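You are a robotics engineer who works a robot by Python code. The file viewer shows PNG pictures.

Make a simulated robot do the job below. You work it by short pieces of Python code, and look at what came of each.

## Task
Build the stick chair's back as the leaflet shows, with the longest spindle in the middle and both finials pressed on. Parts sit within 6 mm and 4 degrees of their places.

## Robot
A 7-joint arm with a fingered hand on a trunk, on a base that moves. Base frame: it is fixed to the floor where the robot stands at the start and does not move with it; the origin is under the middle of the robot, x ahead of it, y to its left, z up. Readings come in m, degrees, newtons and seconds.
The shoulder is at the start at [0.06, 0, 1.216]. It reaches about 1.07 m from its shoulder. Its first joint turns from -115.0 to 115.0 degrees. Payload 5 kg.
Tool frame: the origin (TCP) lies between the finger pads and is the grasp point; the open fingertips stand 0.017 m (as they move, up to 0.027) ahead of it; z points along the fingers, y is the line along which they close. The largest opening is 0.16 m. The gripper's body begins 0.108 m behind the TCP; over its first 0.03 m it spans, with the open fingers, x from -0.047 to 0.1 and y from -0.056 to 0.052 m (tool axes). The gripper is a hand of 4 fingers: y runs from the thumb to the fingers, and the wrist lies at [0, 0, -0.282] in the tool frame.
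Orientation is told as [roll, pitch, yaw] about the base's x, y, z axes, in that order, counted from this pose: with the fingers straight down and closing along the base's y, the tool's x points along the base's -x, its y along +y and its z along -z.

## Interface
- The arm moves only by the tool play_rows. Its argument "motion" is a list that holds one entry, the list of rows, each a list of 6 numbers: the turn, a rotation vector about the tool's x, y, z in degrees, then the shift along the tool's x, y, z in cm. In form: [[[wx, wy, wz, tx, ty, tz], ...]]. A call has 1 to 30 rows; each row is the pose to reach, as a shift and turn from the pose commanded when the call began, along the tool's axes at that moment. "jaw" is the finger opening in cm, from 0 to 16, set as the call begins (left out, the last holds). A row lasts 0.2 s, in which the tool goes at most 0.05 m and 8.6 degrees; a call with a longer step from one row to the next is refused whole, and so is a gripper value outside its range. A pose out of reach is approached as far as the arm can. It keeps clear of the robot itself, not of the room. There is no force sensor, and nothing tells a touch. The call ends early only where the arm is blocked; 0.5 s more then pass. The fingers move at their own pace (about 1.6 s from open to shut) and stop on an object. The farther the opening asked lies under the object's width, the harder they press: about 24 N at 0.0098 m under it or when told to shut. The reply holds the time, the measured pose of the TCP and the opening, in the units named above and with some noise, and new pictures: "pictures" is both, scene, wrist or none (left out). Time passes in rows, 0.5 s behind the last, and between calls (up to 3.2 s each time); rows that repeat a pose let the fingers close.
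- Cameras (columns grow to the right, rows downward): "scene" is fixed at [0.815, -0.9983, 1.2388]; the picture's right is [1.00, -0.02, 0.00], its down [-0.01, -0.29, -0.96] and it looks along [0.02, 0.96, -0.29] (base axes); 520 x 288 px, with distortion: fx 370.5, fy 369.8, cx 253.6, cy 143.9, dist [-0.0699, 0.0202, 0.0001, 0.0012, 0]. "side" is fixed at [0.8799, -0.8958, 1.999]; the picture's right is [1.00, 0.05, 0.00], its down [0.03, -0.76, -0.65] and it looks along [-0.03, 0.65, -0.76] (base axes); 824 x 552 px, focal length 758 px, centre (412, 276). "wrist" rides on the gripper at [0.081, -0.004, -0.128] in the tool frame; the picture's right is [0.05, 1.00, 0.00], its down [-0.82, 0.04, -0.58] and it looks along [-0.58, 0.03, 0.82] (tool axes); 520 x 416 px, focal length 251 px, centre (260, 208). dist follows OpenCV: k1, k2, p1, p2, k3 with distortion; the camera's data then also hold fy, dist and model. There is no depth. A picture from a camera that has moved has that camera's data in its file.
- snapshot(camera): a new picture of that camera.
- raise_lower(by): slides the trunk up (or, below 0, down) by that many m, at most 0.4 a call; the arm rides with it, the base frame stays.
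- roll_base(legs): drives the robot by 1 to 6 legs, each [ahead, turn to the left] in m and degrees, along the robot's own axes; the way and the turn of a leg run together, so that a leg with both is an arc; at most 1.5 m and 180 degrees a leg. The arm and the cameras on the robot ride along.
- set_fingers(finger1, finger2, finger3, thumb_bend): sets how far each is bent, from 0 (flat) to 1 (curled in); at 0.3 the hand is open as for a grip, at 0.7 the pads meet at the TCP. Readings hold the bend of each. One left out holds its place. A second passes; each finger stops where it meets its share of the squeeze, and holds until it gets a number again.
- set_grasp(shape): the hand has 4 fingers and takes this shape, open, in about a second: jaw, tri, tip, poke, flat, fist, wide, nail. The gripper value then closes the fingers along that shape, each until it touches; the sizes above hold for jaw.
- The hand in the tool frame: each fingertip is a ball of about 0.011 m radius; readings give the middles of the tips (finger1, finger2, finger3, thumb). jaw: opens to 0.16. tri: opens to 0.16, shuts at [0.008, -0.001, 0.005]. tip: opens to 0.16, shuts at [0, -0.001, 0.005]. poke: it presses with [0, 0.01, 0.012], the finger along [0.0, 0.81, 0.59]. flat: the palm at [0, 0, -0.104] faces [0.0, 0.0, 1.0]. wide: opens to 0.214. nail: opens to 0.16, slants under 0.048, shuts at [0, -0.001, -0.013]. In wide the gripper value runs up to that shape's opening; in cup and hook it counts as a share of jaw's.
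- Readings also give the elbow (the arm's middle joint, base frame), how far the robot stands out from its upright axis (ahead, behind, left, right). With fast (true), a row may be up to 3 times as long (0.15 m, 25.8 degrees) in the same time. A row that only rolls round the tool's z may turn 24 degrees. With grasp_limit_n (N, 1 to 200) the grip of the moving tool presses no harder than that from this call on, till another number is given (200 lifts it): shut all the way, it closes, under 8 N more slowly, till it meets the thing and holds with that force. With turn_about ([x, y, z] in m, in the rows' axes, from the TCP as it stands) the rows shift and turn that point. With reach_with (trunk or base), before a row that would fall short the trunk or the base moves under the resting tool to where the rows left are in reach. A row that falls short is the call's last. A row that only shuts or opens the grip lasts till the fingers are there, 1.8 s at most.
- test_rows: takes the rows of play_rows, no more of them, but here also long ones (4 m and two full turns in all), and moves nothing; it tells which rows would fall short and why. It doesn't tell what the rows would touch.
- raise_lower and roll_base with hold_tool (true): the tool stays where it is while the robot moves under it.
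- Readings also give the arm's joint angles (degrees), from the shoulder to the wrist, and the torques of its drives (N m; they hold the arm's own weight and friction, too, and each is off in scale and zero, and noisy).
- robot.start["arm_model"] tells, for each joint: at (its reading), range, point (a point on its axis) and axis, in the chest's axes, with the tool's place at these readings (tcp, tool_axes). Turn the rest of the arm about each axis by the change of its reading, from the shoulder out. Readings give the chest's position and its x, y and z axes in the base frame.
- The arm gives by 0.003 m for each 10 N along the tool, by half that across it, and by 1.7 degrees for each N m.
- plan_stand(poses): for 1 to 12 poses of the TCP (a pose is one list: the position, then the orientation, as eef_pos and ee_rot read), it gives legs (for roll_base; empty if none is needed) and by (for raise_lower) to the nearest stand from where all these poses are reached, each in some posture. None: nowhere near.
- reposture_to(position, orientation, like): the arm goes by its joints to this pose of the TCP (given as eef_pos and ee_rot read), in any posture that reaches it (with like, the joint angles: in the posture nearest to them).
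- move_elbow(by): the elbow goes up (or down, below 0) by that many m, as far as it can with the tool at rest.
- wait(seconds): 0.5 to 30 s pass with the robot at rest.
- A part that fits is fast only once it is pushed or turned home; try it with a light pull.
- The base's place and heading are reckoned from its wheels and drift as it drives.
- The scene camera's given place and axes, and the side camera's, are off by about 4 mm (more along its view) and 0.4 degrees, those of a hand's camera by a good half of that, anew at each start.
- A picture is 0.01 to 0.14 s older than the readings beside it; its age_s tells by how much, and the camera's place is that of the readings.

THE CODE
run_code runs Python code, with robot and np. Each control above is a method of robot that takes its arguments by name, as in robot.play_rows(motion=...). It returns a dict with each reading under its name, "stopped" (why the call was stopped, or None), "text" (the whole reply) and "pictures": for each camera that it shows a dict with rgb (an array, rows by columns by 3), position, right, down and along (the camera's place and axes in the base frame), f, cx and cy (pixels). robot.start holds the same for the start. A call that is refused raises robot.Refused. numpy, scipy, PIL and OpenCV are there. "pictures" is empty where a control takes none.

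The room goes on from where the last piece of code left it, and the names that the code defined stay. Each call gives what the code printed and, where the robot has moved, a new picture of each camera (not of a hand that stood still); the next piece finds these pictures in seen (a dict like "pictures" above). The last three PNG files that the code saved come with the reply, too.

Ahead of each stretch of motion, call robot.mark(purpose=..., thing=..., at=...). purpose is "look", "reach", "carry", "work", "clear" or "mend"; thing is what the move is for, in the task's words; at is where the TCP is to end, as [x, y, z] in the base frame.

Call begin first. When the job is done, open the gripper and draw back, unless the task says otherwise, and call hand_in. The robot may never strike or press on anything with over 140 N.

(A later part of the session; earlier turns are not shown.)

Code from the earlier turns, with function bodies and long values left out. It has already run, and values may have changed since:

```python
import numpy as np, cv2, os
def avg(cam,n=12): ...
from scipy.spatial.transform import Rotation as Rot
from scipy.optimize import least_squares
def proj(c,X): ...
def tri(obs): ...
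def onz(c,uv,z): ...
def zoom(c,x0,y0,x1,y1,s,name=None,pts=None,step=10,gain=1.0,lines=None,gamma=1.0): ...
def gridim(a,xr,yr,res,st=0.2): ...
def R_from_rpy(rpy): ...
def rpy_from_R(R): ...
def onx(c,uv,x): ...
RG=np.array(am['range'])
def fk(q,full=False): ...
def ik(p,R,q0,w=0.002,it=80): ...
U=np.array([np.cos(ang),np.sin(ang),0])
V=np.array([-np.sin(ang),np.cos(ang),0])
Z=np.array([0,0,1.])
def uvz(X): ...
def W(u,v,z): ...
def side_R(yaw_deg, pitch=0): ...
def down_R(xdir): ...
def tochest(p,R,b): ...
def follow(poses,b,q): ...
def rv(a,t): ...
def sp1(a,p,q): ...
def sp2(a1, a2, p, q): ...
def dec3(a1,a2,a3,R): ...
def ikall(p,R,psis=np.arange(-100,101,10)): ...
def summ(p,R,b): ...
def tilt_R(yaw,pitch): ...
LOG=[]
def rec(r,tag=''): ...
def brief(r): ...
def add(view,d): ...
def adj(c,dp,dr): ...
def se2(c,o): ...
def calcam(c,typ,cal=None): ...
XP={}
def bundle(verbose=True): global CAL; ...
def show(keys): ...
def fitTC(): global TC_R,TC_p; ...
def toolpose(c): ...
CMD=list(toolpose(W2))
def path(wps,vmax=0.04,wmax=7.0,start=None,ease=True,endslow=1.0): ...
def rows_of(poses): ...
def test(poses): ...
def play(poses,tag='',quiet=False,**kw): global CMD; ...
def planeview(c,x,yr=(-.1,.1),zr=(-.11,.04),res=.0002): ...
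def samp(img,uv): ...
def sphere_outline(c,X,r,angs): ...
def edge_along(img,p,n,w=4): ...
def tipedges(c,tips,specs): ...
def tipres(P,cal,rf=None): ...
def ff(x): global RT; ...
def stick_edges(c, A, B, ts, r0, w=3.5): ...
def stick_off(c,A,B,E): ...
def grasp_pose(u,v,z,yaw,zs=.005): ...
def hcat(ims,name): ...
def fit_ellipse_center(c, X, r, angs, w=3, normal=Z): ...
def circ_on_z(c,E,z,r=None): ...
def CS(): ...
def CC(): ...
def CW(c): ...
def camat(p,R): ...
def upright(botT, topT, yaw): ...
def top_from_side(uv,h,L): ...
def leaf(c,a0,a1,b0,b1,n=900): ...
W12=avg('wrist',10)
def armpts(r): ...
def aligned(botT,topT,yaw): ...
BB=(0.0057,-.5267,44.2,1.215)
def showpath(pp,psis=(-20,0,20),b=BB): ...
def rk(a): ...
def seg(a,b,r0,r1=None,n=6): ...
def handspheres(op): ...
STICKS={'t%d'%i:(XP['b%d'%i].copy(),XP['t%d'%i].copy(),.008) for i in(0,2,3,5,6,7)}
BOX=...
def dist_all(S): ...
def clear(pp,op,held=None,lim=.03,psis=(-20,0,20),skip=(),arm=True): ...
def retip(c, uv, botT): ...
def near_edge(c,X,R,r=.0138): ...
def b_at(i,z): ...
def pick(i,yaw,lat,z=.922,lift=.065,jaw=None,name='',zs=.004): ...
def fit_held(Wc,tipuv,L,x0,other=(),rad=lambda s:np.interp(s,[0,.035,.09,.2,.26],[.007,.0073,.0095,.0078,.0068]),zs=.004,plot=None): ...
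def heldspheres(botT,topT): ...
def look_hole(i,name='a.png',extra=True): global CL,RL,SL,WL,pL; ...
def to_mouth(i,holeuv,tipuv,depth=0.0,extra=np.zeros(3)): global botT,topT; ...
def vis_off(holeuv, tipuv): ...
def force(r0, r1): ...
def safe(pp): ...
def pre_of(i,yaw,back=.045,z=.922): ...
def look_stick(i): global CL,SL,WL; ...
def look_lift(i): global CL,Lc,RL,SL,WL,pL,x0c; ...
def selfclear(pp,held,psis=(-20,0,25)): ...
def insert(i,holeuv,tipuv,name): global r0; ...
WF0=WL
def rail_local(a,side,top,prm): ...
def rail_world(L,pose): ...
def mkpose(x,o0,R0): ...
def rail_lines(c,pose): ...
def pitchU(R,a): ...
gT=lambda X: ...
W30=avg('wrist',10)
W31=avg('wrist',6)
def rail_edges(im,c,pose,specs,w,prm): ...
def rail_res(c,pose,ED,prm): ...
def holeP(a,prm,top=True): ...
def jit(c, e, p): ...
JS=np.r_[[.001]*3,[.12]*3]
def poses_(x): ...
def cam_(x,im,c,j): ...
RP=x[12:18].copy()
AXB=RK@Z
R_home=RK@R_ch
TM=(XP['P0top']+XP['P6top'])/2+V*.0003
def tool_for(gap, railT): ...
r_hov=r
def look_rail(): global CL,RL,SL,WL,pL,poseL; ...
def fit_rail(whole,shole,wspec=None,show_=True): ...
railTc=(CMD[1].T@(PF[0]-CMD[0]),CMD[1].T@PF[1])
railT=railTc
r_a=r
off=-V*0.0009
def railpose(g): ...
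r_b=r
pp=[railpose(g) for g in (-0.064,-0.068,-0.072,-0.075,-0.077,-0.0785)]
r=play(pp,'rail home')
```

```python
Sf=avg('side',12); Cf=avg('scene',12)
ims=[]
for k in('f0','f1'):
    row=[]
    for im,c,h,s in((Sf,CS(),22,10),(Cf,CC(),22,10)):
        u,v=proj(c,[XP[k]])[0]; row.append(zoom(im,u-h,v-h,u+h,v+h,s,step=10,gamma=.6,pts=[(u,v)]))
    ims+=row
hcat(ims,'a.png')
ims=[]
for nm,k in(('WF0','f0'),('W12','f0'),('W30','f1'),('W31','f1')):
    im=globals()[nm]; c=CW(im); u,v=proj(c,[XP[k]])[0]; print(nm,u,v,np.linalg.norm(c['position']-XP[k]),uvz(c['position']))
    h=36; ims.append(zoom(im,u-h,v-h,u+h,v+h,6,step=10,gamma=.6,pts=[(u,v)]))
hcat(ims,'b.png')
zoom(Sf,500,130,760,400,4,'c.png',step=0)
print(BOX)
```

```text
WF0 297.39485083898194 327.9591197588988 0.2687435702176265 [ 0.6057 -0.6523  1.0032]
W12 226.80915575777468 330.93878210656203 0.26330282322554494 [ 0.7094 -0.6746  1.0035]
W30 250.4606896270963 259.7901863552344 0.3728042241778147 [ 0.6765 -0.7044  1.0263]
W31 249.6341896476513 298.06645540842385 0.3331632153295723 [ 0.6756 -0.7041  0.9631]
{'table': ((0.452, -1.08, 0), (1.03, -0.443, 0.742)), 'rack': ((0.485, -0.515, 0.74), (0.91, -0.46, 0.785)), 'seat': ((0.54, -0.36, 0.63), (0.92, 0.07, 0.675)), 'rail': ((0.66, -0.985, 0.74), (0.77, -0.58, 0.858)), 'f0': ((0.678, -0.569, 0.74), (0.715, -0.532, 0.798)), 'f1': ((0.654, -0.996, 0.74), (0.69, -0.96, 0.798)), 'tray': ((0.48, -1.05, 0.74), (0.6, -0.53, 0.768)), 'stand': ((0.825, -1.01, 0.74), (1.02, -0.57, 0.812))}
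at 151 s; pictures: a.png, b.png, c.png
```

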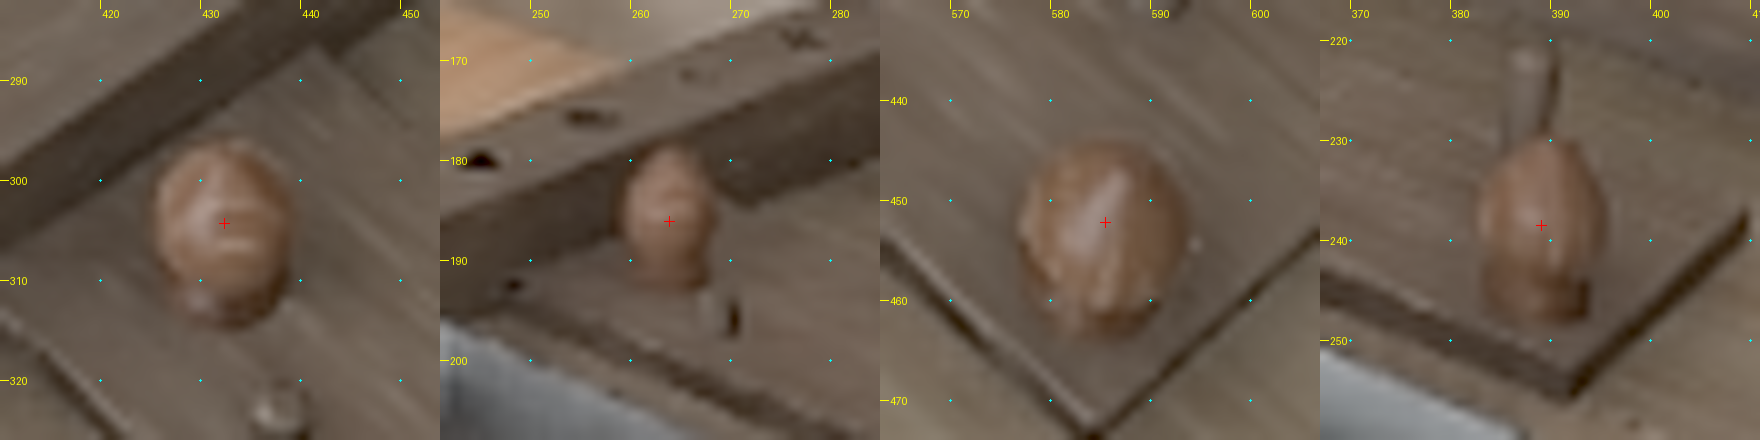

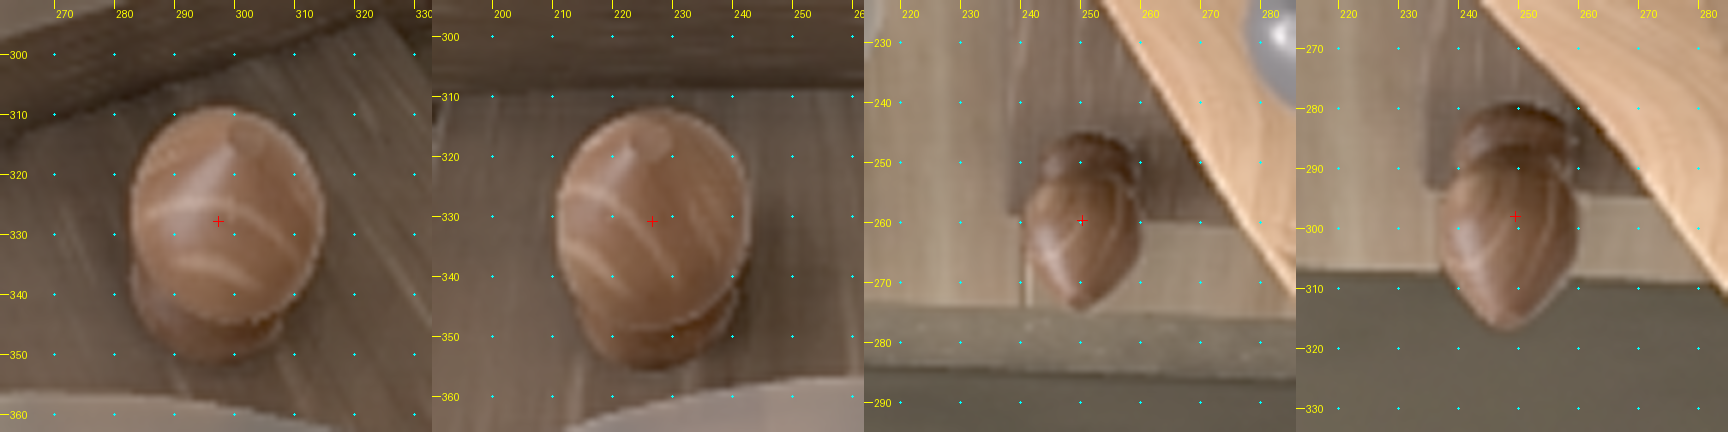

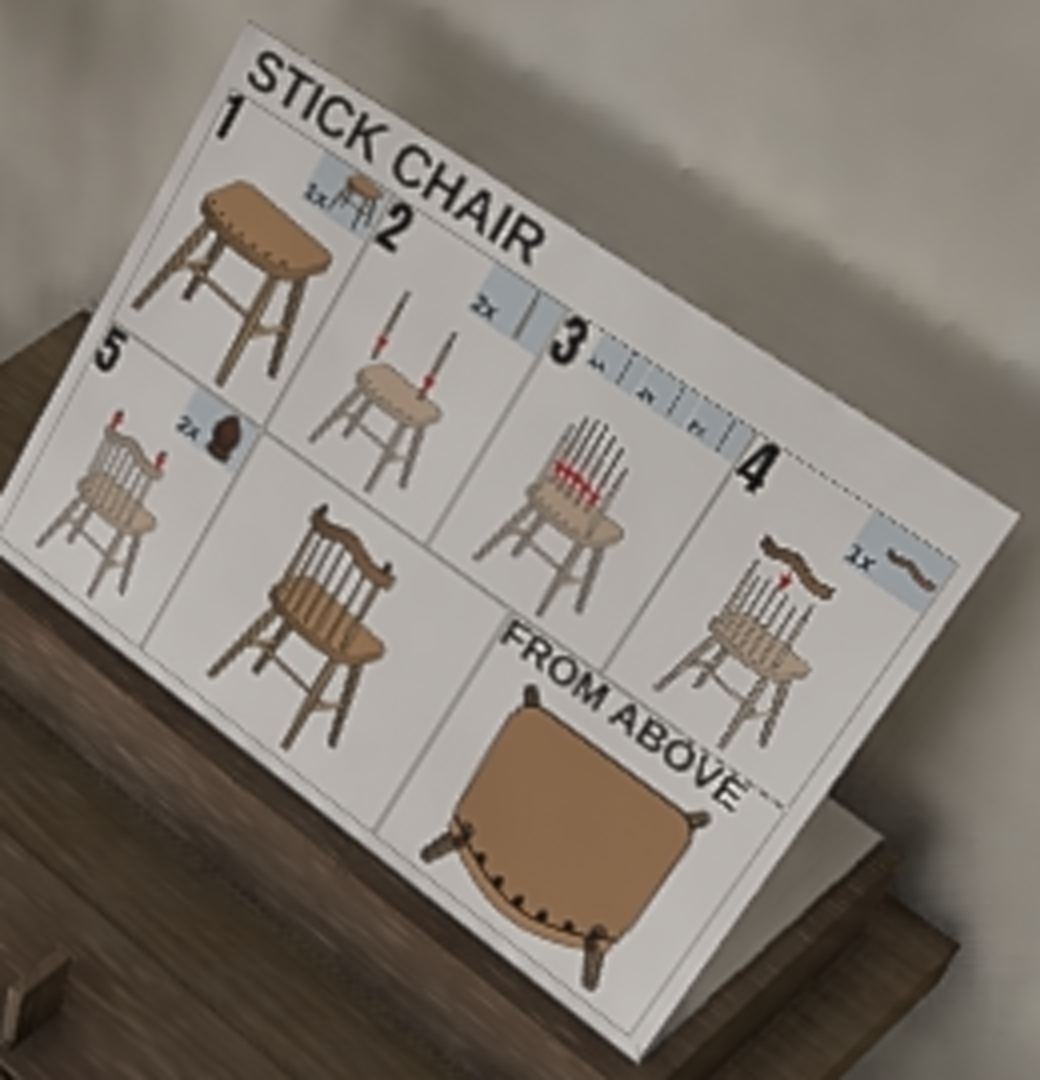

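```python
print(JS)
print(STICKS.keys(), BB, RG)
hcat([zoom(Sf,395,270,495,370,9,gamma=.6),zoom(Cf,245,160,315,230,13,gamma=.6)],'a.png')
hcat([zoom(Sf,480,350,630,490,6.5,gamma=.6),zoom(Cf,305,185,420,265,8,gamma=.6)],'b.png')
hcat([zoom(W12,150,250,330,370,5,gamma=.6),zoom(WF0,220,250,400,370,5,gamma=.6)],'c.png')
```

```text
[0.001 0.001 0.001 0.12  0.12  0.12 ]
dict_keys(['t7', 'P0', 'P6', 'S1', 'S2', 'S3', 'S4', 'S5']) (0.0057, -0.5267, 44.2, 1.215) [[-112.  112.]
 [ -18.  155.]
 [-147.  147.]
 [   2.  147.]
 [-164.  164.]
 [-164.  164.]
 [-172.  172.]]
at 151 s; pictures: a.png, b.png, c.png
```

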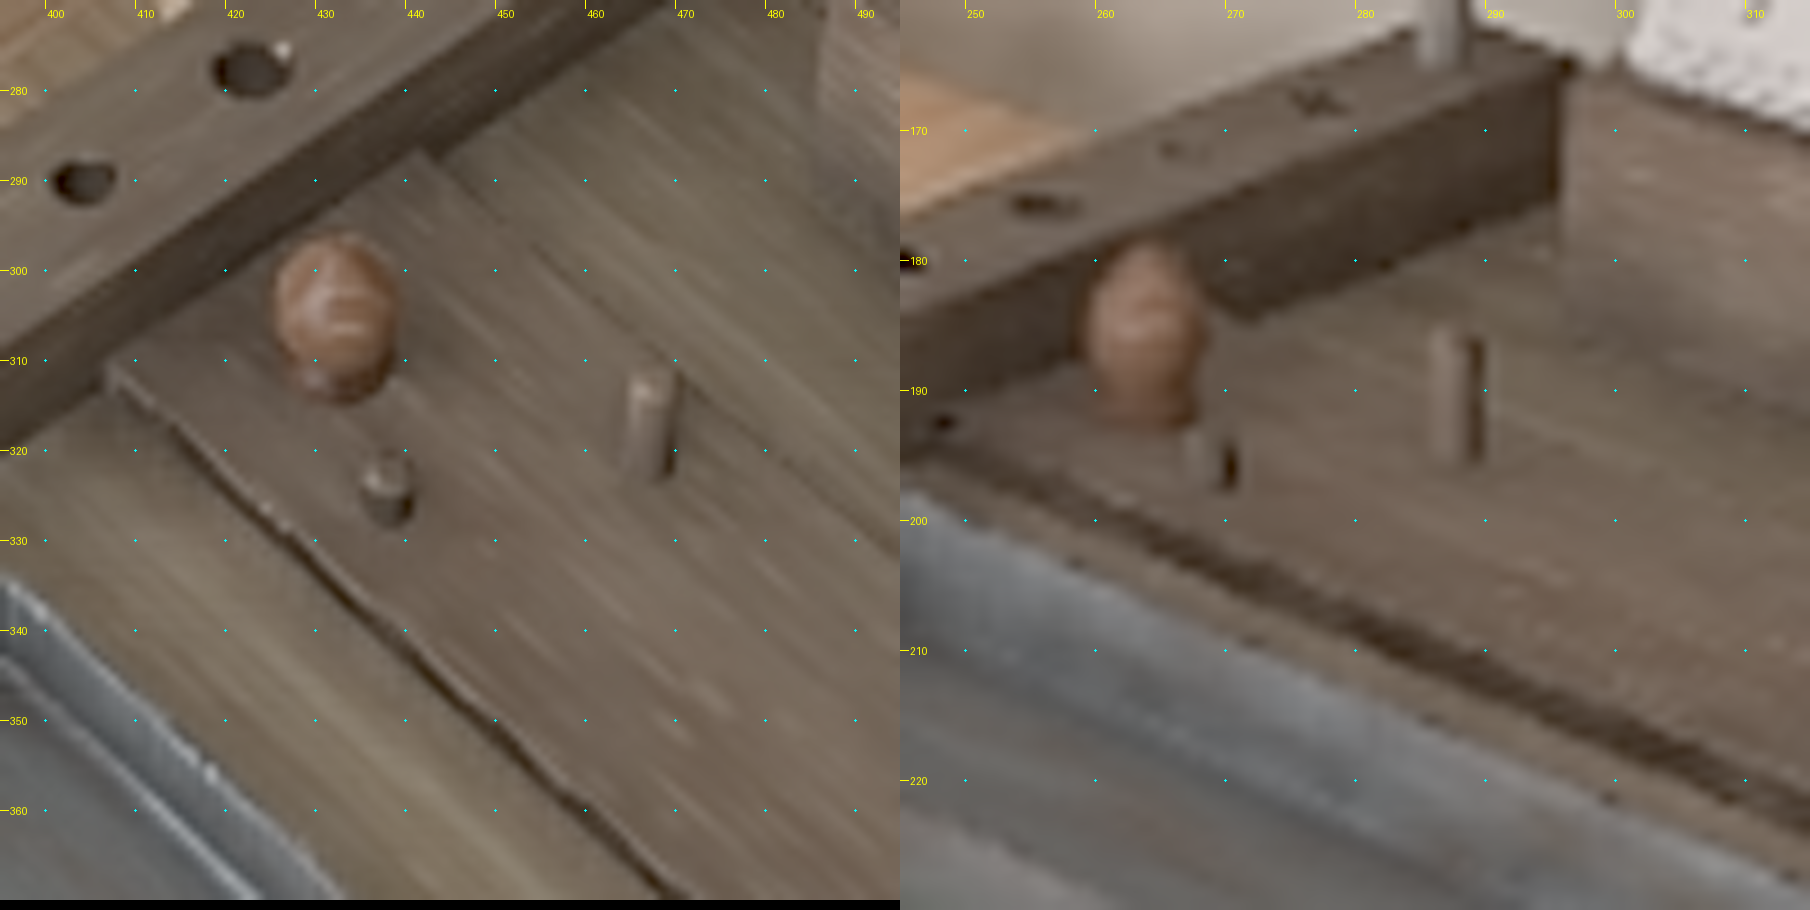

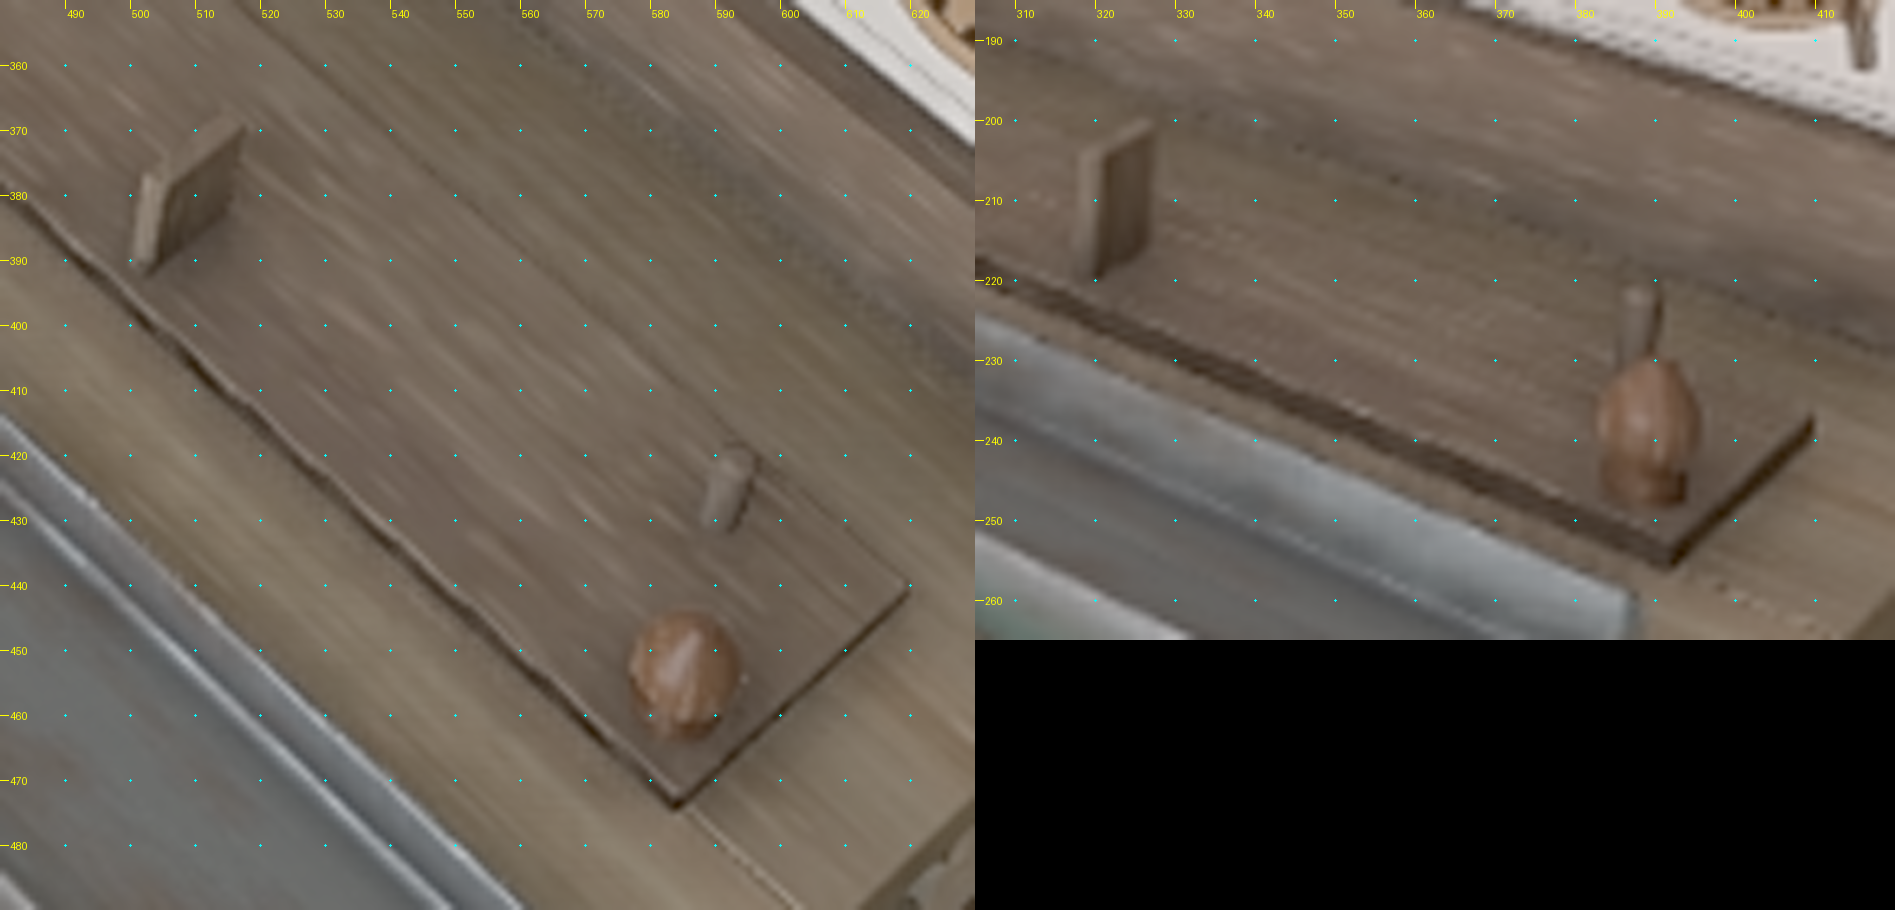

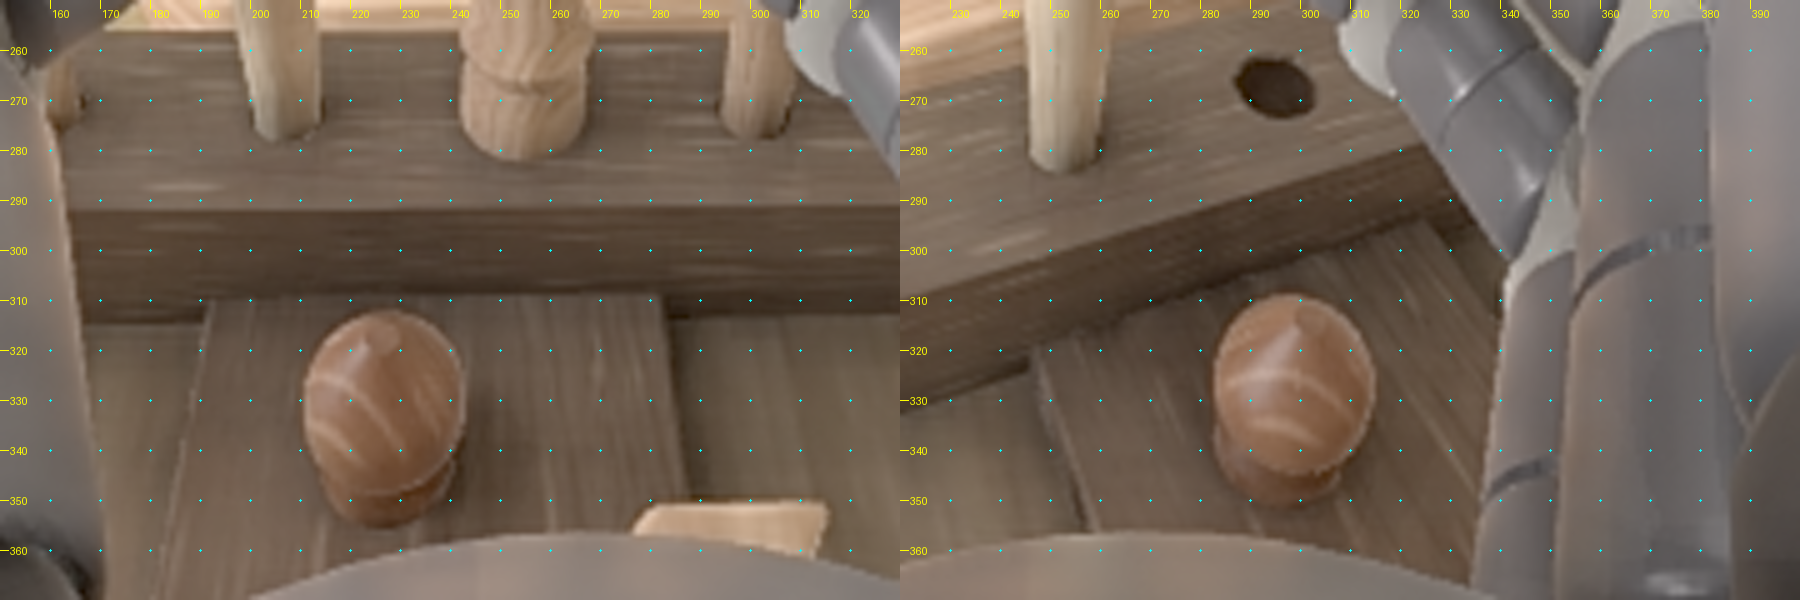

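```python
for nm,a,b in(('short top',(438.3,322.6),(269.2,193.3)),('tall0 top',(467.6,312.8),(288,186)),('tall1 top',(593.8,420.6),(388.2,221.6)),('plate corner',(584,472.3),(392,253)),('plate corner2',(619.5,440.3),(409.8,237)),('blk',(503.5,377),(319.5,204))):
    X,e=tri([(CS(),np.array(a)),(CC(),np.array(b))]); print(nm,uvz(X).round(4),e)
print('rack top edge',uvz(onz(CW(W12),(230,291.5),0.785)),'foot',uvz(onz(CW(W12),(230,309),0.751)))
def lathe(base,ax,prof,n=48):
    ax=ax/np.linalg.norm(ax); e1=np.cross(ax,[1,0,0]); e1/=np.linalg.norm(e1); e2=np.cross(ax,e1); t=np.linspace(0,2*np.pi,n,endpoint=False)
    C=np.outer(np.cos(t),e1)+np.outer(np.sin(t),e2)
    return [base+ax*h+r*C for h,r in prof]
def sil(c,base,ax,prof,S=16):
    rings=[proj(c,R_) for R_ in lathe(base,ax,prof)]; A=np.concatenate(rings); lo=A.min(0)-2; sz=((A.max(0)+2-lo)*S).astype(int)
    M=np.zeros((sz[1],sz[0]),np.uint8)
    for a,b in zip(rings,rings[1:]): cv2.fillConvexPoly(M,cv2.convexHull(np.round((np.r_[a,b]-lo)*S-.5).astype(np.int32)),255)
    cs,_=cv2.findContours(M,cv2.RETR_EXTERNAL,cv2.CHAIN_APPROX_NONE); c_=max(cs,key=len)[:,0,:]
    return (np.r_[c_,c_[:1]]+.5)/S+lo
PROF=[(0,.0135),(.005,.0135),(.009,.011),(.013,.0115),(.018,.0145),(.024,.0153),(.030,.014),(.037,.0105),(.046,.0035)]
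FB={k:np.r_[XP[k][:2],0.751] for k in('f0','f1')}
def showfin():
    ims=[]
    for nm,k in(('WF0','f0'),('W12','f0'),('W30','f1'),('W31','f1')):
        im=globals()[nm]; c=CW(im); u,v=proj(c,[XP[k]])[0]
        h=28; ims.append(zoom(im,u-h,v-h,u+h,v+h,8,step=10,gamma=.6,lines=[sil(c,FB[k],Z,PROF),proj(c,lathe(FB[k],Z,PROF)[-1])]))
    hcat(ims,'b.png'); ims=[]
    for k in('f0','f1'):
        for im,c,h,s in((Sf,CS(),15,15),(Cf,CC(),15,15)):
            u,v=proj(c,[XP[k]])[0]; ims.append(zoom(im,u-h,v-h,u+h,v+h,s,step=10,gamma=.6,lines=[sil(c,FB[k],Z,PROF)]))
    hcat(ims,'a.png')
showfin()
```

```text
short top [ 0.6766 -0.5897  0.7664] [array([0.14, 0.02]), array([-0.21, -0.02])]
tall0 top [ 0.7286 -0.6202  0.7835] [array([0.16, 0.03]), array([-0.25, -0.02])]
tall1 top [ 0.7248 -0.9488  0.7854] [array([-0.22, -0.09]), array([0.32, 0.05])]
plate corner [ 0.6511 -0.9959  0.7511] [array([0.1 , 0.04]), array([-0.14, -0.02])]
plate corner2 [ 0.7479 -0.998   0.7514] [array([-0.01, -0.01]), array([0.02, 0.  ])]
blk [ 0.6627 -0.782   0.8004] [array([0.2 , 0.05]), array([-0.28, -0.03])]
rack top edge [ 0.6984 -0.5162  0.785 ] foot [ 0.6976 -0.5142  0.751 ]
at 151 s; pictures: b.png, a.png
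```

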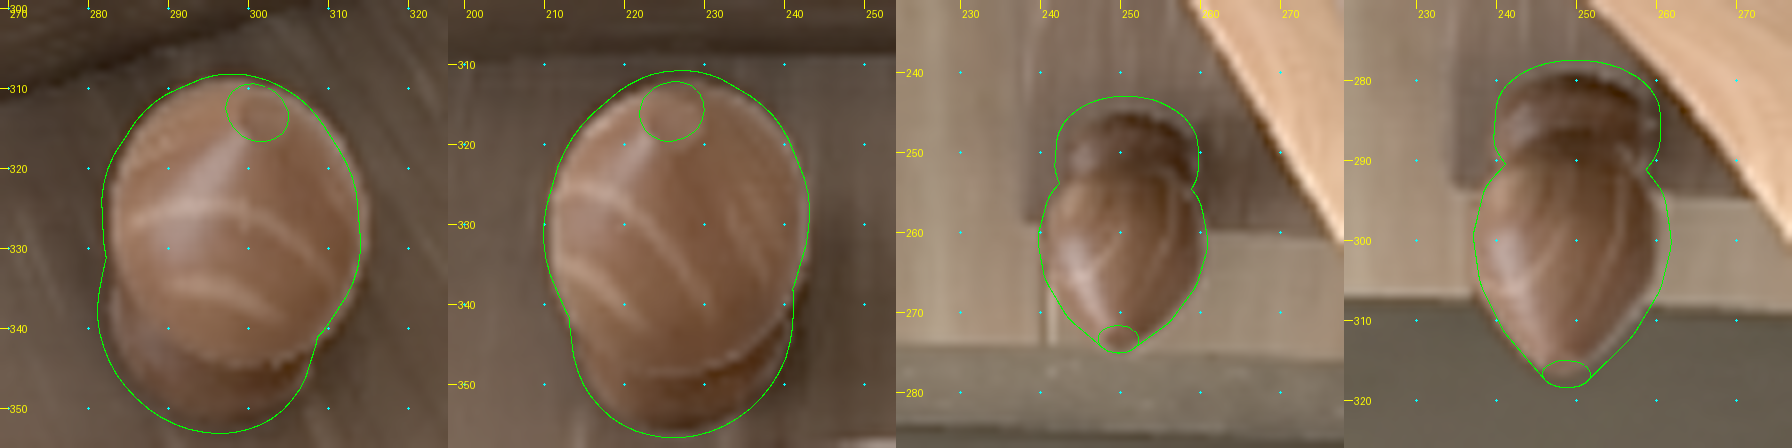

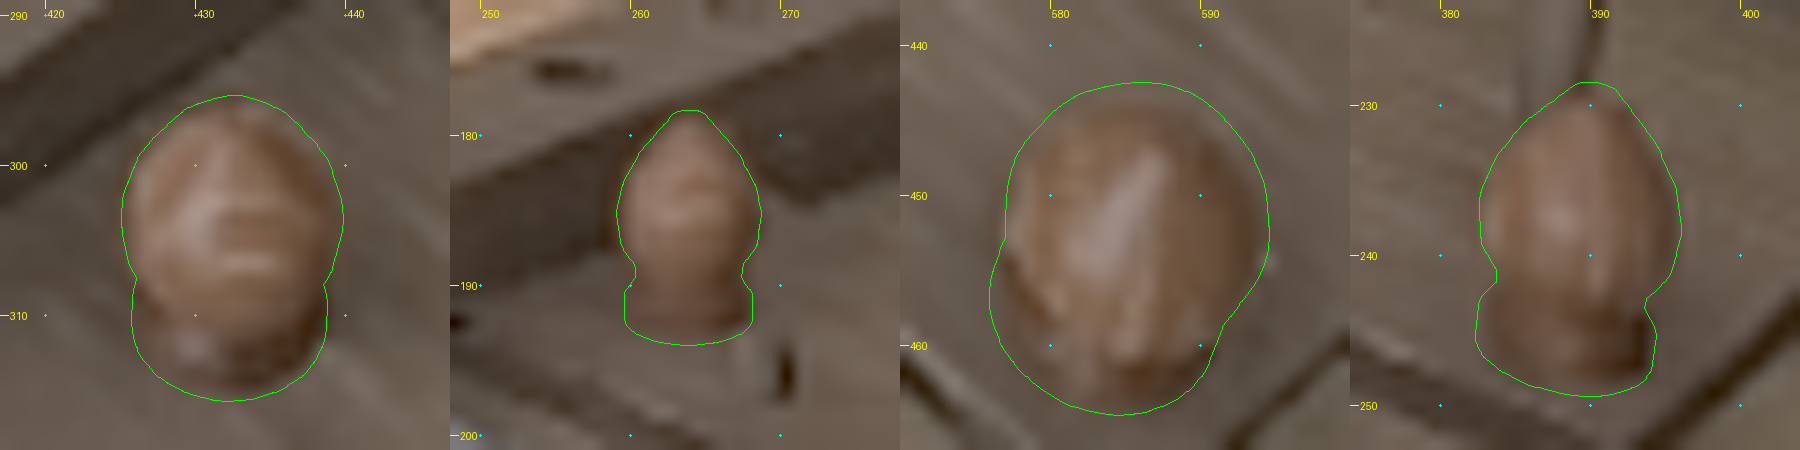

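```python
from scipy.spatial import ConvexHull
def sdist(c,base,ax,prof,E,sh=(0,0)):
    rings=[proj(c,R_)+sh for R_ in lathe(base,ax,prof,40)]; best=np.full(len(E),1e9)
    for a,b in zip(rings,rings[1:]):
        eq=ConvexHull(np.r_[a,b]).equations; best=np.minimum(best,(E@eq[:,:2].T+eq[:,2]).max(1))
    return best
def sil_edges(im,c,base,ax,prof,w,sh=(0,0),n=48,thr=9,mask=None):
    L=sil(c,base,ax,prof)+sh; idx=np.linspace(0,len(L)-1,n,endpoint=False).astype(int); k=max(3,len(L)//60)
    tg=L[(idx+k)%len(L)]-L[idx-k]; tg/=np.linalg.norm(tg,axis=1)[:,None]; nn=np.c_[-tg[:,1],tg[:,0]]
    res=[edge_along(im['rgbf'] if 'rgbf' in im else im['rgb'].astype(np.float32),p,m,w) for p,m in zip(L[idx],nn)]
    E=np.array([e[0] for e in res]); ok=np.array([e[1]>thr for e in res])
    if mask is not None: ok&=mask(L[idx])
    return E[ok]
HS_=np.array([0,.005,.009,.013,.018,.024,.030,.037,.045]); r0=np.array([.012,.012,.0105,.011,.0138,.0146,.0135,.0098,.0035])
sets=[(WF0,CW(WF0),0,0),(W12,CW(W12),0,1),(W30,CW(W30),1,2),(W31,CW(W31),1,3),(Sf,CS(),0,None),(Cf,CC(),0,None),(Sf,CS(),1,None),(Cf,CC(),1,None)]
def unp(x):
    hs=HS_*(1+x[9]); prof=list(zip(hs,r0+x[:9]*1e-3)); B=[np.r_[XP['f0'][:2]+x[10:12]*1e-3,.7512+x[14]*1e-3],np.r_[XP['f1'][:2]+x[12:14]*1e-3,.7512+x[14]*1e-3]]
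    return prof,B,x[15:23].reshape(4,2)
x=np.zeros(23)
for w in(2.5,2,1.6):
    prof,B,shs=unp(x); EE=[sil_edges(im,c,B[k],Z,prof,w,shs[j] if j is not None else (0,0)) for im,c,k,j in sets]
    def f(x):
        prof,B,shs=unp(x); o=[x[:9]/1.5,[x[9]/.05,x[14]/.7],shs.ravel()/.8]
        for (im,c,k,j),E in zip(sets,EE): o.append(sdist(c,B[k],Z,prof,E,shs[j] if j is not None else (0,0))/(.4 if j is not None else .6))
        return np.concatenate(o)
    x=least_squares(f,x,loss='soft_l1',diff_step=None,x_scale=np.r_[[1]*9,.03,[1]*13],max_nfev=12).x
PROF,B,shs=unp(x); FB={'f0':B[0],'f1':B[1]}
print(np.round(np.array(PROF)*1000,1).tolist(),uvz(B[0]),uvz(B[1]),shs,[len(e) for e in EE]); showfin()
```

```text
[[0.0, 12.6], [4.8, 11.9], [8.7, 11.8], [12.5, 10.9], [17.4, 14.5], [23.2, 14.9], [28.9, 13.9], [35.7, 9.0], [43.4, 2.2]] [ 0.6969 -0.5511  0.7525] [ 0.6704 -0.9781  0.7525] [[ 0.0486 -0.7726]
 [ 0.0684 -0.2001]
 [ 1.2135  0.323 ]
 [ 0.2865 -0.3038]] [40, 46, 45, 47, 44, 45, 35, 44]
at 151 s; pictures: b.png, a.png
```

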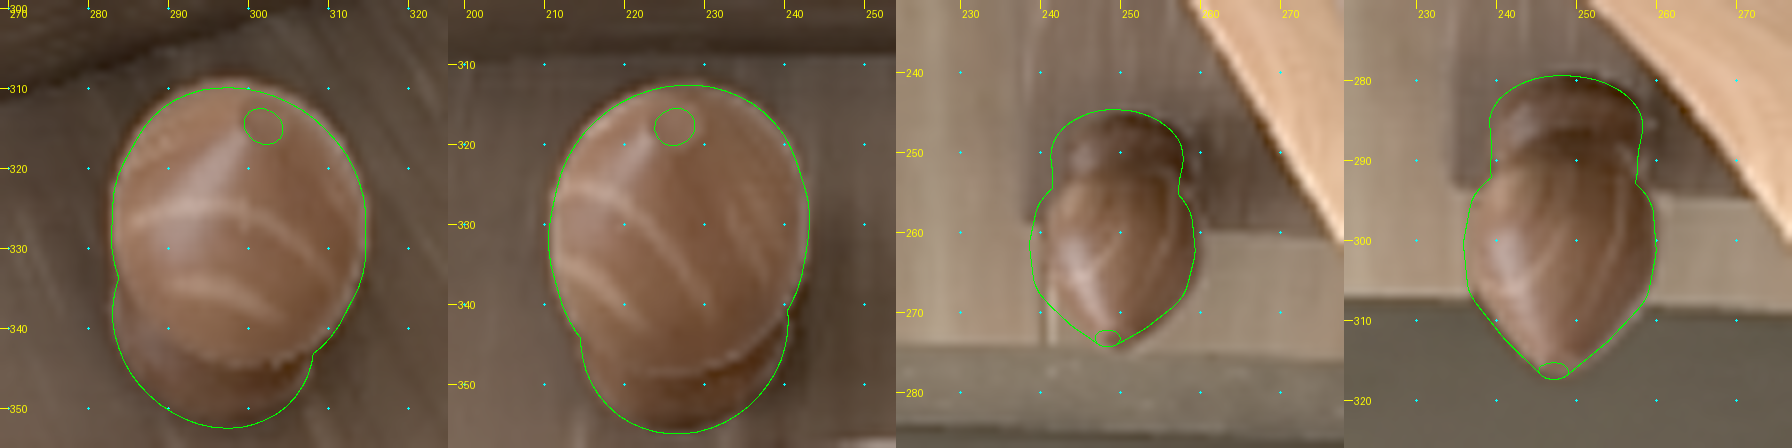

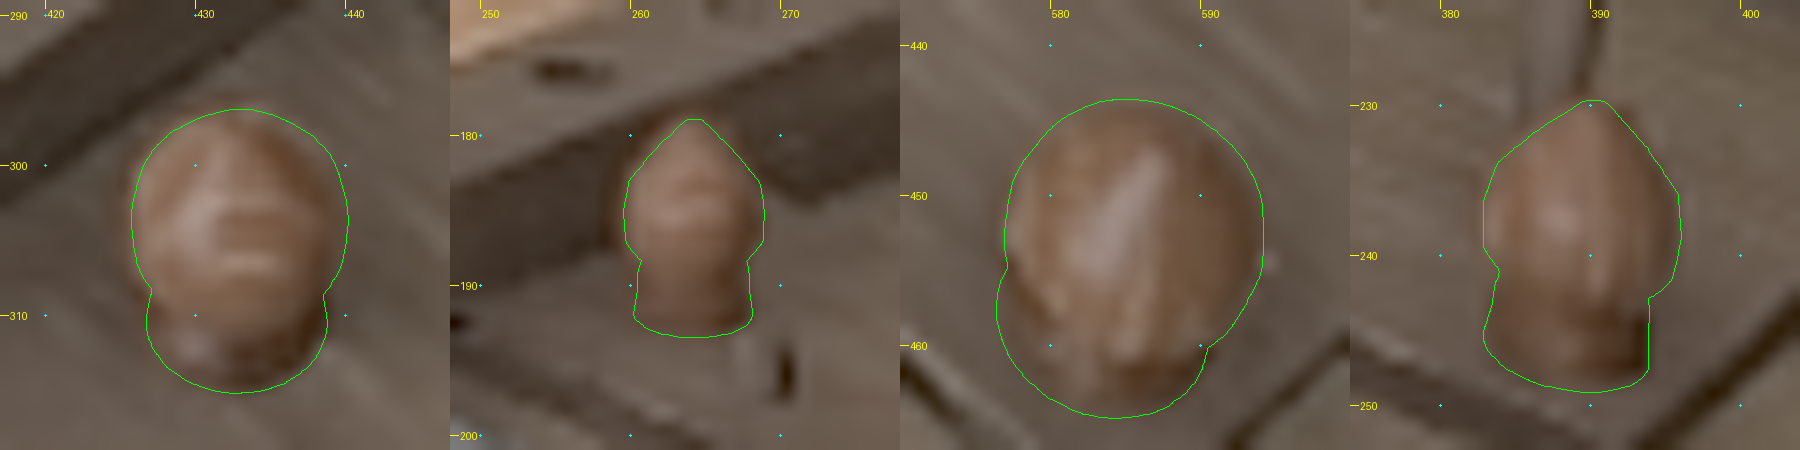

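```python
PROF=[(h*1e-3,r*1e-3) for h,r in [(0,12.2),(5,12.2),(8,10.8),(11,10.8),(16,13.6),(22,14.7),(28,13.6),(35,9.8),(44.5,3.2)]]
FB={'f0':W(.6967,-.5505,.7515),'f1':W(.6715,-.9775,.7515)}
BOX.pop('rail',None); BOX['blk']=((.66,-.788,.74),(.705,-.777,.801)); BOX['plate']=((.65,-1.0,.74),(.755,-.515,.7515))
for k in('f0','f1'): BOX.pop(k,None)
STICKS['f0']=(FB['f0']+Z*.012,FB['f0']+Z*.030,.0147); STICKS['f1']=(FB['f1']+Z*.012,FB['f1']+Z*.030,.0147)
for k,(u,v,z) in {'pegS':(.6766,-.5897,.7664),'peg0':(.7286,-.6202,.7835),'peg1':(.7248,-.9488,.7854)}.items(): STICKS[k]=(W(u,v,.74),W(u,v,z-.004),.0065)
RH=(TM+AXB*(-.0732+RP[2]),R_home); aa=np.linspace(-.19,.19,11); Pc=rail_world(rail_local(aa,0,True,RP)-[0,0,.012],RH)
for i in range(10): STICKS['rl%d'%i]=(Pc[i],Pc[i+1],.0185); STICKS['rb%d'%i]=(Pc[i]-AXB*.028,Pc[i+1]-AXB*.028,.0185)
hs_jaw=handspheres
def handspheres(op):
    S=hs_jaw(op); keep=~((np.abs(S[:,0]+.03)<1e-6)&(S[:,2]>-.114)); S=S[keep]
    idle=seg((-.03,.124,-.008),(-.03,.105,-.035),.012,n=4)+seg((-.03,.105,-.035),(-.03,.08,-.065),.013,n=4)+seg((-.03,.08,-.065),(-.03,.045,-.115),.014,.016,n=5)
    return np.r_[S,np.array(idle)]
def yawR(a): a=np.radians(a); return down_R(np.cos(a)*V-np.sin(a)*U)   # y = U turned by a toward +V
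GX=.009; GZ=.0045; HE=.022
def fin_grasp(k,R): return FB[k]+Z*HE-R@np.array([GX,-.001,GZ])
for a in(-10,-20,-25,-30):
    R=yawR(a); p=fin_grasp('f0',R); print(a,uvz(R[:,1]).round(2),uvz(p).round(4)); clear([(p+Z*.03,R),(p,R)],.05,lim=.03)
Rg=yawR(-22); pg=fin_grasp('f0',Rg)
p0,R0=CMD
wps=[(p0+AXB*.045,R0),(W(.56,-.25,1.135),R0),(W(.66,-.47,1.07),yawR(-14)),(pg+Z*.17,Rg),(pg+Z*.06,Rg)]
pp=path(wps,vmax=.045); print(len(pp)); showpath(pp); clear(pp[3:],.05,lim=.04); clear(pp[:4],.10,lim=.04); test(pp+[(pg+Z*.03,Rg),(pg,Rg)])
```

```text
-10 [ 0.98 -0.17  0.  ] [ 0.6961 -0.5595  0.778 ]
clear: hand-stand -0mm@1, hand-plate 9mm@1, hand-f0 10mm@1, hand-rack 10mm@1, hand-table 19mm@1, hand-leaf 19mm@0, hand-pegS 23mm@1
-20 [ 0.94 -0.34  0.  ] [ 0.6946 -0.5593  0.778 ]
clear: hand-plate 9mm@1, hand-f0 10mm@1, hand-stand 12mm@1, hand-rack 17mm@1, hand-table 19mm@1, hand-pegS 28mm@1, hand-peg0 29mm@1
-25 [ 0.91 -0.42  0.  ] [ 0.6938 -0.5591  0.778 ]
clear: hand-plate 9mm@1, hand-f0 10mm@1, hand-rack 13mm@1, hand-table 19mm@1, hand-stand 19mm@1, hand-peg0 26mm@1
-30 [ 0.87 -0.5   0.  ] [ 0.6931 -0.5588  0.778 ]
clear: hand-plate 9mm@1, hand-rack 10mm@1, hand-f0 10mm@1, hand-table 19mm@1, hand-peg0 22mm@1, hand-stand 28mm@1
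18
[ 0.532 -0.147  1.065] -1 -20:[95  2 60 12] | 0:[ 95 -23  58  31] | 20:[ 95 -49  64  47]
[ 0.531 -0.151  1.1  ] -1 -20:[94  0 65 10] | 0:[ 94 -24  63  29] | 20:[ 94 -49  69  43]
[ 0.54  -0.186  1.121] -1 -20:[96 -1 66  6] | 0:[ 96 -24  65  24] | 20:[ 96 -48  70  39]
[ 0.552 -0.225  1.132] -1 -20:[98  0 67  2] | 0:[ 98 -23  65  20] | 20:[ 98 -48  70  35]
[ 0.565 -0.265  1.135] -1 -20:[99  0 66 -3] | 0:[ 99 -22  64  16] | 20:[ 99 -47  69  31]
[ 0.581 -0.304  1.13 ] -2 -20:[99  1 67 -8] | 0:[ 99 -21  64  11] | 20:[ 99 -46  69  27]
[ 0.599 -0.341  1.122] -2 -20:[ 98   2  68 -11] | 0:[ 98 -20  65   8] | 20:[ 98 -44  70  23]
[ 0.617 -0.378  1.111] -3 -20:[ 96   2  70 -13] | 0:[ 96 -20  67   5] | 20:[ 96 -43  71  20]
[ 0.634 -0.414  1.098] -4 -20:[ 93   2  72 -15] | 0:[ 93 -19  69   2] | 20:[ 93 -43  72  17]
[ 0.651 -0.449  1.081] -3 -20:[ 90   2  73 -16] | 0:[ 90 -19  69   1] | 20:[ 90 -42  73  15]
[ 0.665 -0.483  1.061] -168 -20:[ 88   3  72 -16] | 0:[ 88 -19  68   0] | 20:[ 88 -42  72  15]
[ 0.677 -0.514  1.034] -169 -20:[ 87   4  69 -16] | 0:[ 87 -18  66   1] | 20:[ 87 -42  69  16]
[ 0.687 -0.54   1.002] -170 -20:[ 86   6  67 -15] | 0:[ 86 -17  63   2] | 20:[ 86 -42  67  17]
[ 0.693 -0.557  0.965] -171 -20:[ 85   8  63 -15] | 0:[ 85 -16  59   3] | 20:[ 85 -42  63  18]
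[ 0.694 -0.559  0.923] -126 -20:[ 85  11  59 -14] | 0:[ 85 -15  55   4] | 20:[ 85 -42  59  21]
[ 0.694 -0.559  0.88 ] -126 -20:[ 84  14  54 -14] | 0:[ 84 -13  51   6] | 20:[ 84 -42  54  23]
[ 0.694 -0.559  0.851] -126 -20:[ 83  15  52 -14] | 0:[ 83 -13  48   6] | 20:[ 83 -43  52  24]
[ 0.694 -0.559  0.838] -126 -20:[ 83  16  51 -13] | 0:[ 83 -12  47   7] | 20:[ 83 -43  51  25]
clear: hand-stand 31mm@14, hand-f0 37mm@14
clear: hand-rl6 30mm@0, hand-rl5 30mm@0, hand-rl4 30mm@0, hand-rb4 32mm@0, hand-rb5 32mm@0, hand-rb6 36mm@0
every row is in reach
fingertips at the last pose, as now bent (base frame): [[0.898, 0.108, 0.773], [0.908, 0.08, 0.773], [0.92, 0.052, 0.773], [0.865, 0.063, 0.775]]
at 151 s; pictures: scene, wrist, side
```

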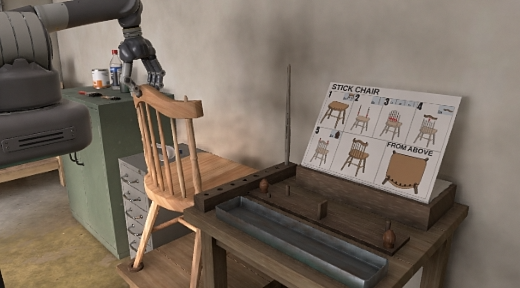

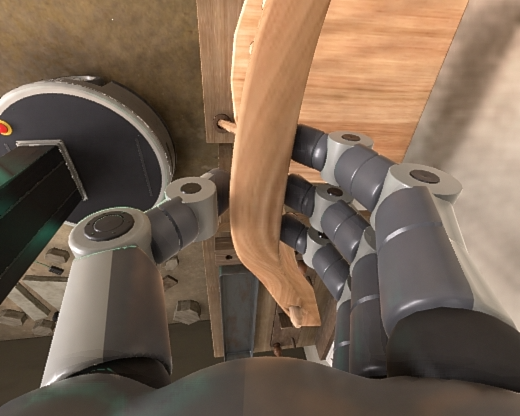

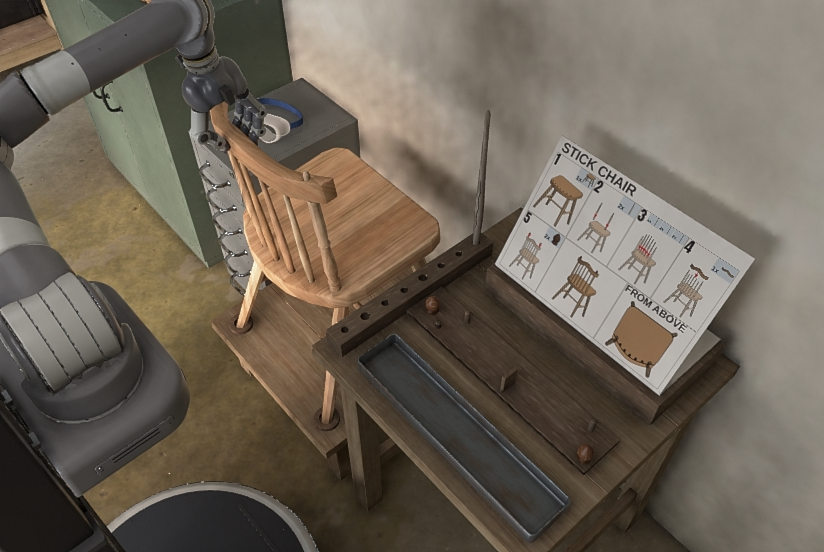

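```python
print(last.keys()); print('elbow',uvz(np.array(last['elbow'])))
s=ikall(*tochest(CMD[0],CMD[1],BB),psis=np.arange(-100,101,5)); q=np.array(last['joint angles'])
b=min(s,key=lambda x:np.abs(x[2]-q).sum()); print(b)
for ps in(-80,-60,-40,-20,0,20,40,60,80): print(ps,end=' '); clear(pp[3:]+[(pg,Rg)],.05,lim=.12,psis=(ps,),skip=('plate','f0','table','rack','stand','pegS','peg0','leaf','blk','tray'))
for l in LOG[-14:]: print(l[0], np.round(l[1]['joint angles']), uvz(np.array(l[1]['elbow'])).round(3), uvz(np.array(l[1]['eef_pos'])).round(3))
```

```text
dict_keys(['stopped', 'text', 'clock', 'eef_pos', 'ee_rot', 'opening', 'shape', 'bend', 'fingertips', 'joint angles', 'joint torques', 'elbow', "joints allow a turn about the tool's z of", 'trunk travel left (down, up)', 'robot x, y, heading', 'stands out', 'chest position', 'chest axes', 'pictures'])
elbow [ 0.1071 -0.1428  1.2538]
(np.float64(23.12169435998031), np.int64(-95), array([ -88.8783,   86.4447, -101.4509,   95.5014,   48.6256,  113.7356,  -43.535 ]))
-80 clear: hand-P6 47mm@3, hand-rl3 53mm@0, hand-rl4 53mm@0, arm-P6 64mm@15, hand-rl2 65mm@0, hand-rl0 67mm@5, hand-rl5 70mm@0, arm-rl0 71mm@15, hand-rl1 77mm@3, hand-rb3 79mm@0, hand-rb4 79mm@0, hand-S4 80mm@0, hand-S3 89mm@0, arm-rl1 90mm@15, hand-rb5 90mm@0, hand-rb0 92mm@5, arm-rb0 93mm@15, hand-rb2 93mm@0, hand-t7 93mm@7, hand-rl6 99mm@0, hand-rb1 105mm@3, hand-S5 106mm@2, arm-rl2 107mm@15, arm-rb1 111mm@15, hand-rb6 118mm@0
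-60 clear: hand-P6 47mm@3, hand-rl3 53mm@0, hand-rl4 53mm@0, hand-rl2 65mm@0, hand-rl0 67mm@5, hand-rl5 70mm@0, hand-rl1 77mm@3, hand-rb3 79mm@0, hand-rb4 79mm@0, hand-S4 80mm@0, hand-S3 89mm@0, hand-rb5 90mm@0, hand-rb0 92mm@5, hand-rb2 93mm@0, hand-t7 93mm@7, hand-rl6 99mm@0, hand-rb1 105mm@3, arm-P6 105mm@15, hand-S5 106mm@2, arm-rl0 107mm@15, hand-rb6 118mm@0
-40 clear: hand-P6 47mm@3, hand-rl3 53mm@0, hand-rl4 53mm@0, hand-rl2 65mm@0, hand-rl0 67mm@5, hand-rl5 70mm@0, hand-rl1 77mm@3, hand-rb3 79mm@0, hand-rb4 79mm@0, hand-S4 80mm@0, hand-S3 89mm@0, hand-rb5 90mm@0, hand-rb0 92mm@5, hand-rb2 93mm@0, hand-t7 93mm@7, hand-rl6 99mm@0, hand-rb1 105mm@3, hand-S5 106mm@2, hand-rb6 118mm@0
-20 clear: hand-P6 47mm@3, hand-rl3 53mm@0, hand-rl4 53mm@0, hand-rl2 65mm@0, hand-rl0 67mm@5, hand-rl5 70mm@0, hand-rl1 77mm@3, hand-rb3 79mm@0, hand-rb4 79mm@0, hand-S4 80mm@0, hand-S3 89mm@0, hand-rb5 90mm@0, hand-rb0 92mm@5, hand-rb2 93mm@0, hand-t7 93mm@7, hand-rl6 99mm@0, hand-rb1 105mm@3, hand-S5 106mm@2, hand-rb6 118mm@0
0 clear: hand-P6 47mm@3, hand-rl3 53mm@0, hand-rl4 53mm@0, hand-rl2 65mm@0, hand-rl0 67mm@5, hand-rl5 70mm@0, hand-rl1 77mm@3, hand-rb3 79mm@0, hand-rb4 79mm@0, hand-S4 80mm@0, hand-S3 89mm@0, hand-rb5 90mm@0, hand-rb0 92mm@5, hand-rb2 93mm@0, hand-t7 93mm@7, hand-rl6 99mm@0, hand-rb1 105mm@3, hand-S5 106mm@2, hand-rb6 118mm@0
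20 clear: hand-P6 47mm@3, hand-rl3 53mm@0, hand-rl4 53mm@0, hand-rl2 65mm@0, hand-rl0 67mm@5, hand-rl5 70mm@0, hand-rl1 77mm@3, hand-rb3 79mm@0, hand-rb4 79mm@0, hand-S4 80mm@0, hand-S3 89mm@0, hand-rb5 90mm@0, hand-rb0 92mm@5, hand-rb2 93mm@0, hand-t7 93mm@7, hand-rl6 99mm@0, hand-rb1 105mm@3, hand-S5 106mm@2, hand-rb6 118mm@0
40 clear: hand-P6 47mm@3, hand-rl3 53mm@0, hand-rl4 53mm@0, hand-rl2 65mm@0, hand-rl0 67mm@5, hand-rl5 70mm@0, hand-rl1 77mm@3, hand-rb3 79mm@0, hand-rb4 79mm@0, hand-S4 80mm@0, hand-S3 89mm@0, hand-rb5 90mm@0, hand-rb0 92mm@5, hand-rb2 93mm@0, hand-t7 93mm@7, hand-rl6 99mm@0, hand-rb1 105mm@3, hand-S5 106mm@2, hand-rb6 118mm@0
60 clear: hand-P6 47mm@3, hand-rl3 53mm@0, hand-rl4 53mm@0, hand-rl2 65mm@0, hand-rl0 67mm@5, hand-rl5 70mm@0, hand-rl1 77mm@3, hand-rb3 79mm@0, hand-rb4 79mm@0, hand-S4 80mm@0, hand-S3 89mm@0, hand-rb5 90mm@0, hand-rb0 92mm@5, hand-rb2 93mm@0, hand-t7 93mm@7, hand-rl6 99mm@0, hand-rb1 105mm@3, hand-S5 106mm@2, hand-rb6 118mm@0
80 clear: hand-P6 47mm@3, hand-rl3 53mm@0, hand-rl4 53mm@0, hand-rl2 65mm@0, hand-rl0 67mm@5, hand-rl5 70mm@0, hand-rl1 77mm@3, hand-rb3 79mm@0, hand-rb4 79mm@0, hand-S4 80mm@0, hand-S3 89mm@0, hand-rb5 90mm@0, hand-rb0 92mm@5, hand-rb2 93mm@0, hand-t7 93mm@7, hand-rl6 99mm@0, hand-rb1 105mm@3, hand-S5 106mm@2, hand-rb6 118mm@0
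close [   9.   80.  -22.   85.   55.  136. -120.] [ 0.447 -0.595  1.265] [ 0.671 -0.495  0.923]
lift7 [   8.   71.  -22.   91.   53.  137. -119.] [ 0.442 -0.588  1.322] [ 0.671 -0.494  0.982]
carry7 [ -15.   88.   12.  114.  107.  154. -172.] [ 0.439 -0.415  1.2  ] [ 0.571 -0.26   0.853]
feed [ -15.   89.   12.  112.  107.  154. -172.] [ 0.438 -0.417  1.187] [ 0.571 -0.261  0.841]
push [ -14.   94.   12.  107.  108.  151. -170.] [ 0.434 -0.419  1.162] [ 0.573 -0.26   0.812]
rel7 [ -14.   94.   12.  107.  108.  150. -169.] [ 0.431 -0.419  1.158] [ 0.575 -0.261  0.809]
preR [-12.  82. -73.  75.  51.  90. -86.] [ 0.448 -0.478  1.269] [ 0.678 -0.783  0.899]
inR [-11.  86. -70.  74.  56.  86. -84.] [ 0.454 -0.482  1.233] [ 0.678 -0.785  0.836]
closeR [-11.  86. -70.  74.  56.  85. -84.] [ 0.454 -0.482  1.233] [ 0.678 -0.784  0.836]
liftR [-12.  80. -73.  75.  48.  91. -86.] [ 0.45  -0.475  1.284] [ 0.678 -0.785  0.918]
carryR [ -88.   78. -103.   91.   37.  119.  -45.] [ 0.107 -0.153  1.316] [ 0.525 -0.149  1.133]
rail on tips [ -89.   81. -104.   94.   42.  117.  -44.] [ 0.104 -0.145  1.291] [ 0.527 -0.145  1.106]
rail on spindles [ -89.   85. -102.   95.   47.  114.  -44.] [ 0.107 -0.142  1.262] [ 0.532 -0.147  1.066]
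rail home [ -89.   86. -101.   96.   49.  113.  -44.] [ 0.107 -0.143  1.254] [ 0.534 -0.15   1.053]
at 151 s; pictures: none, as the robot has not moved
```

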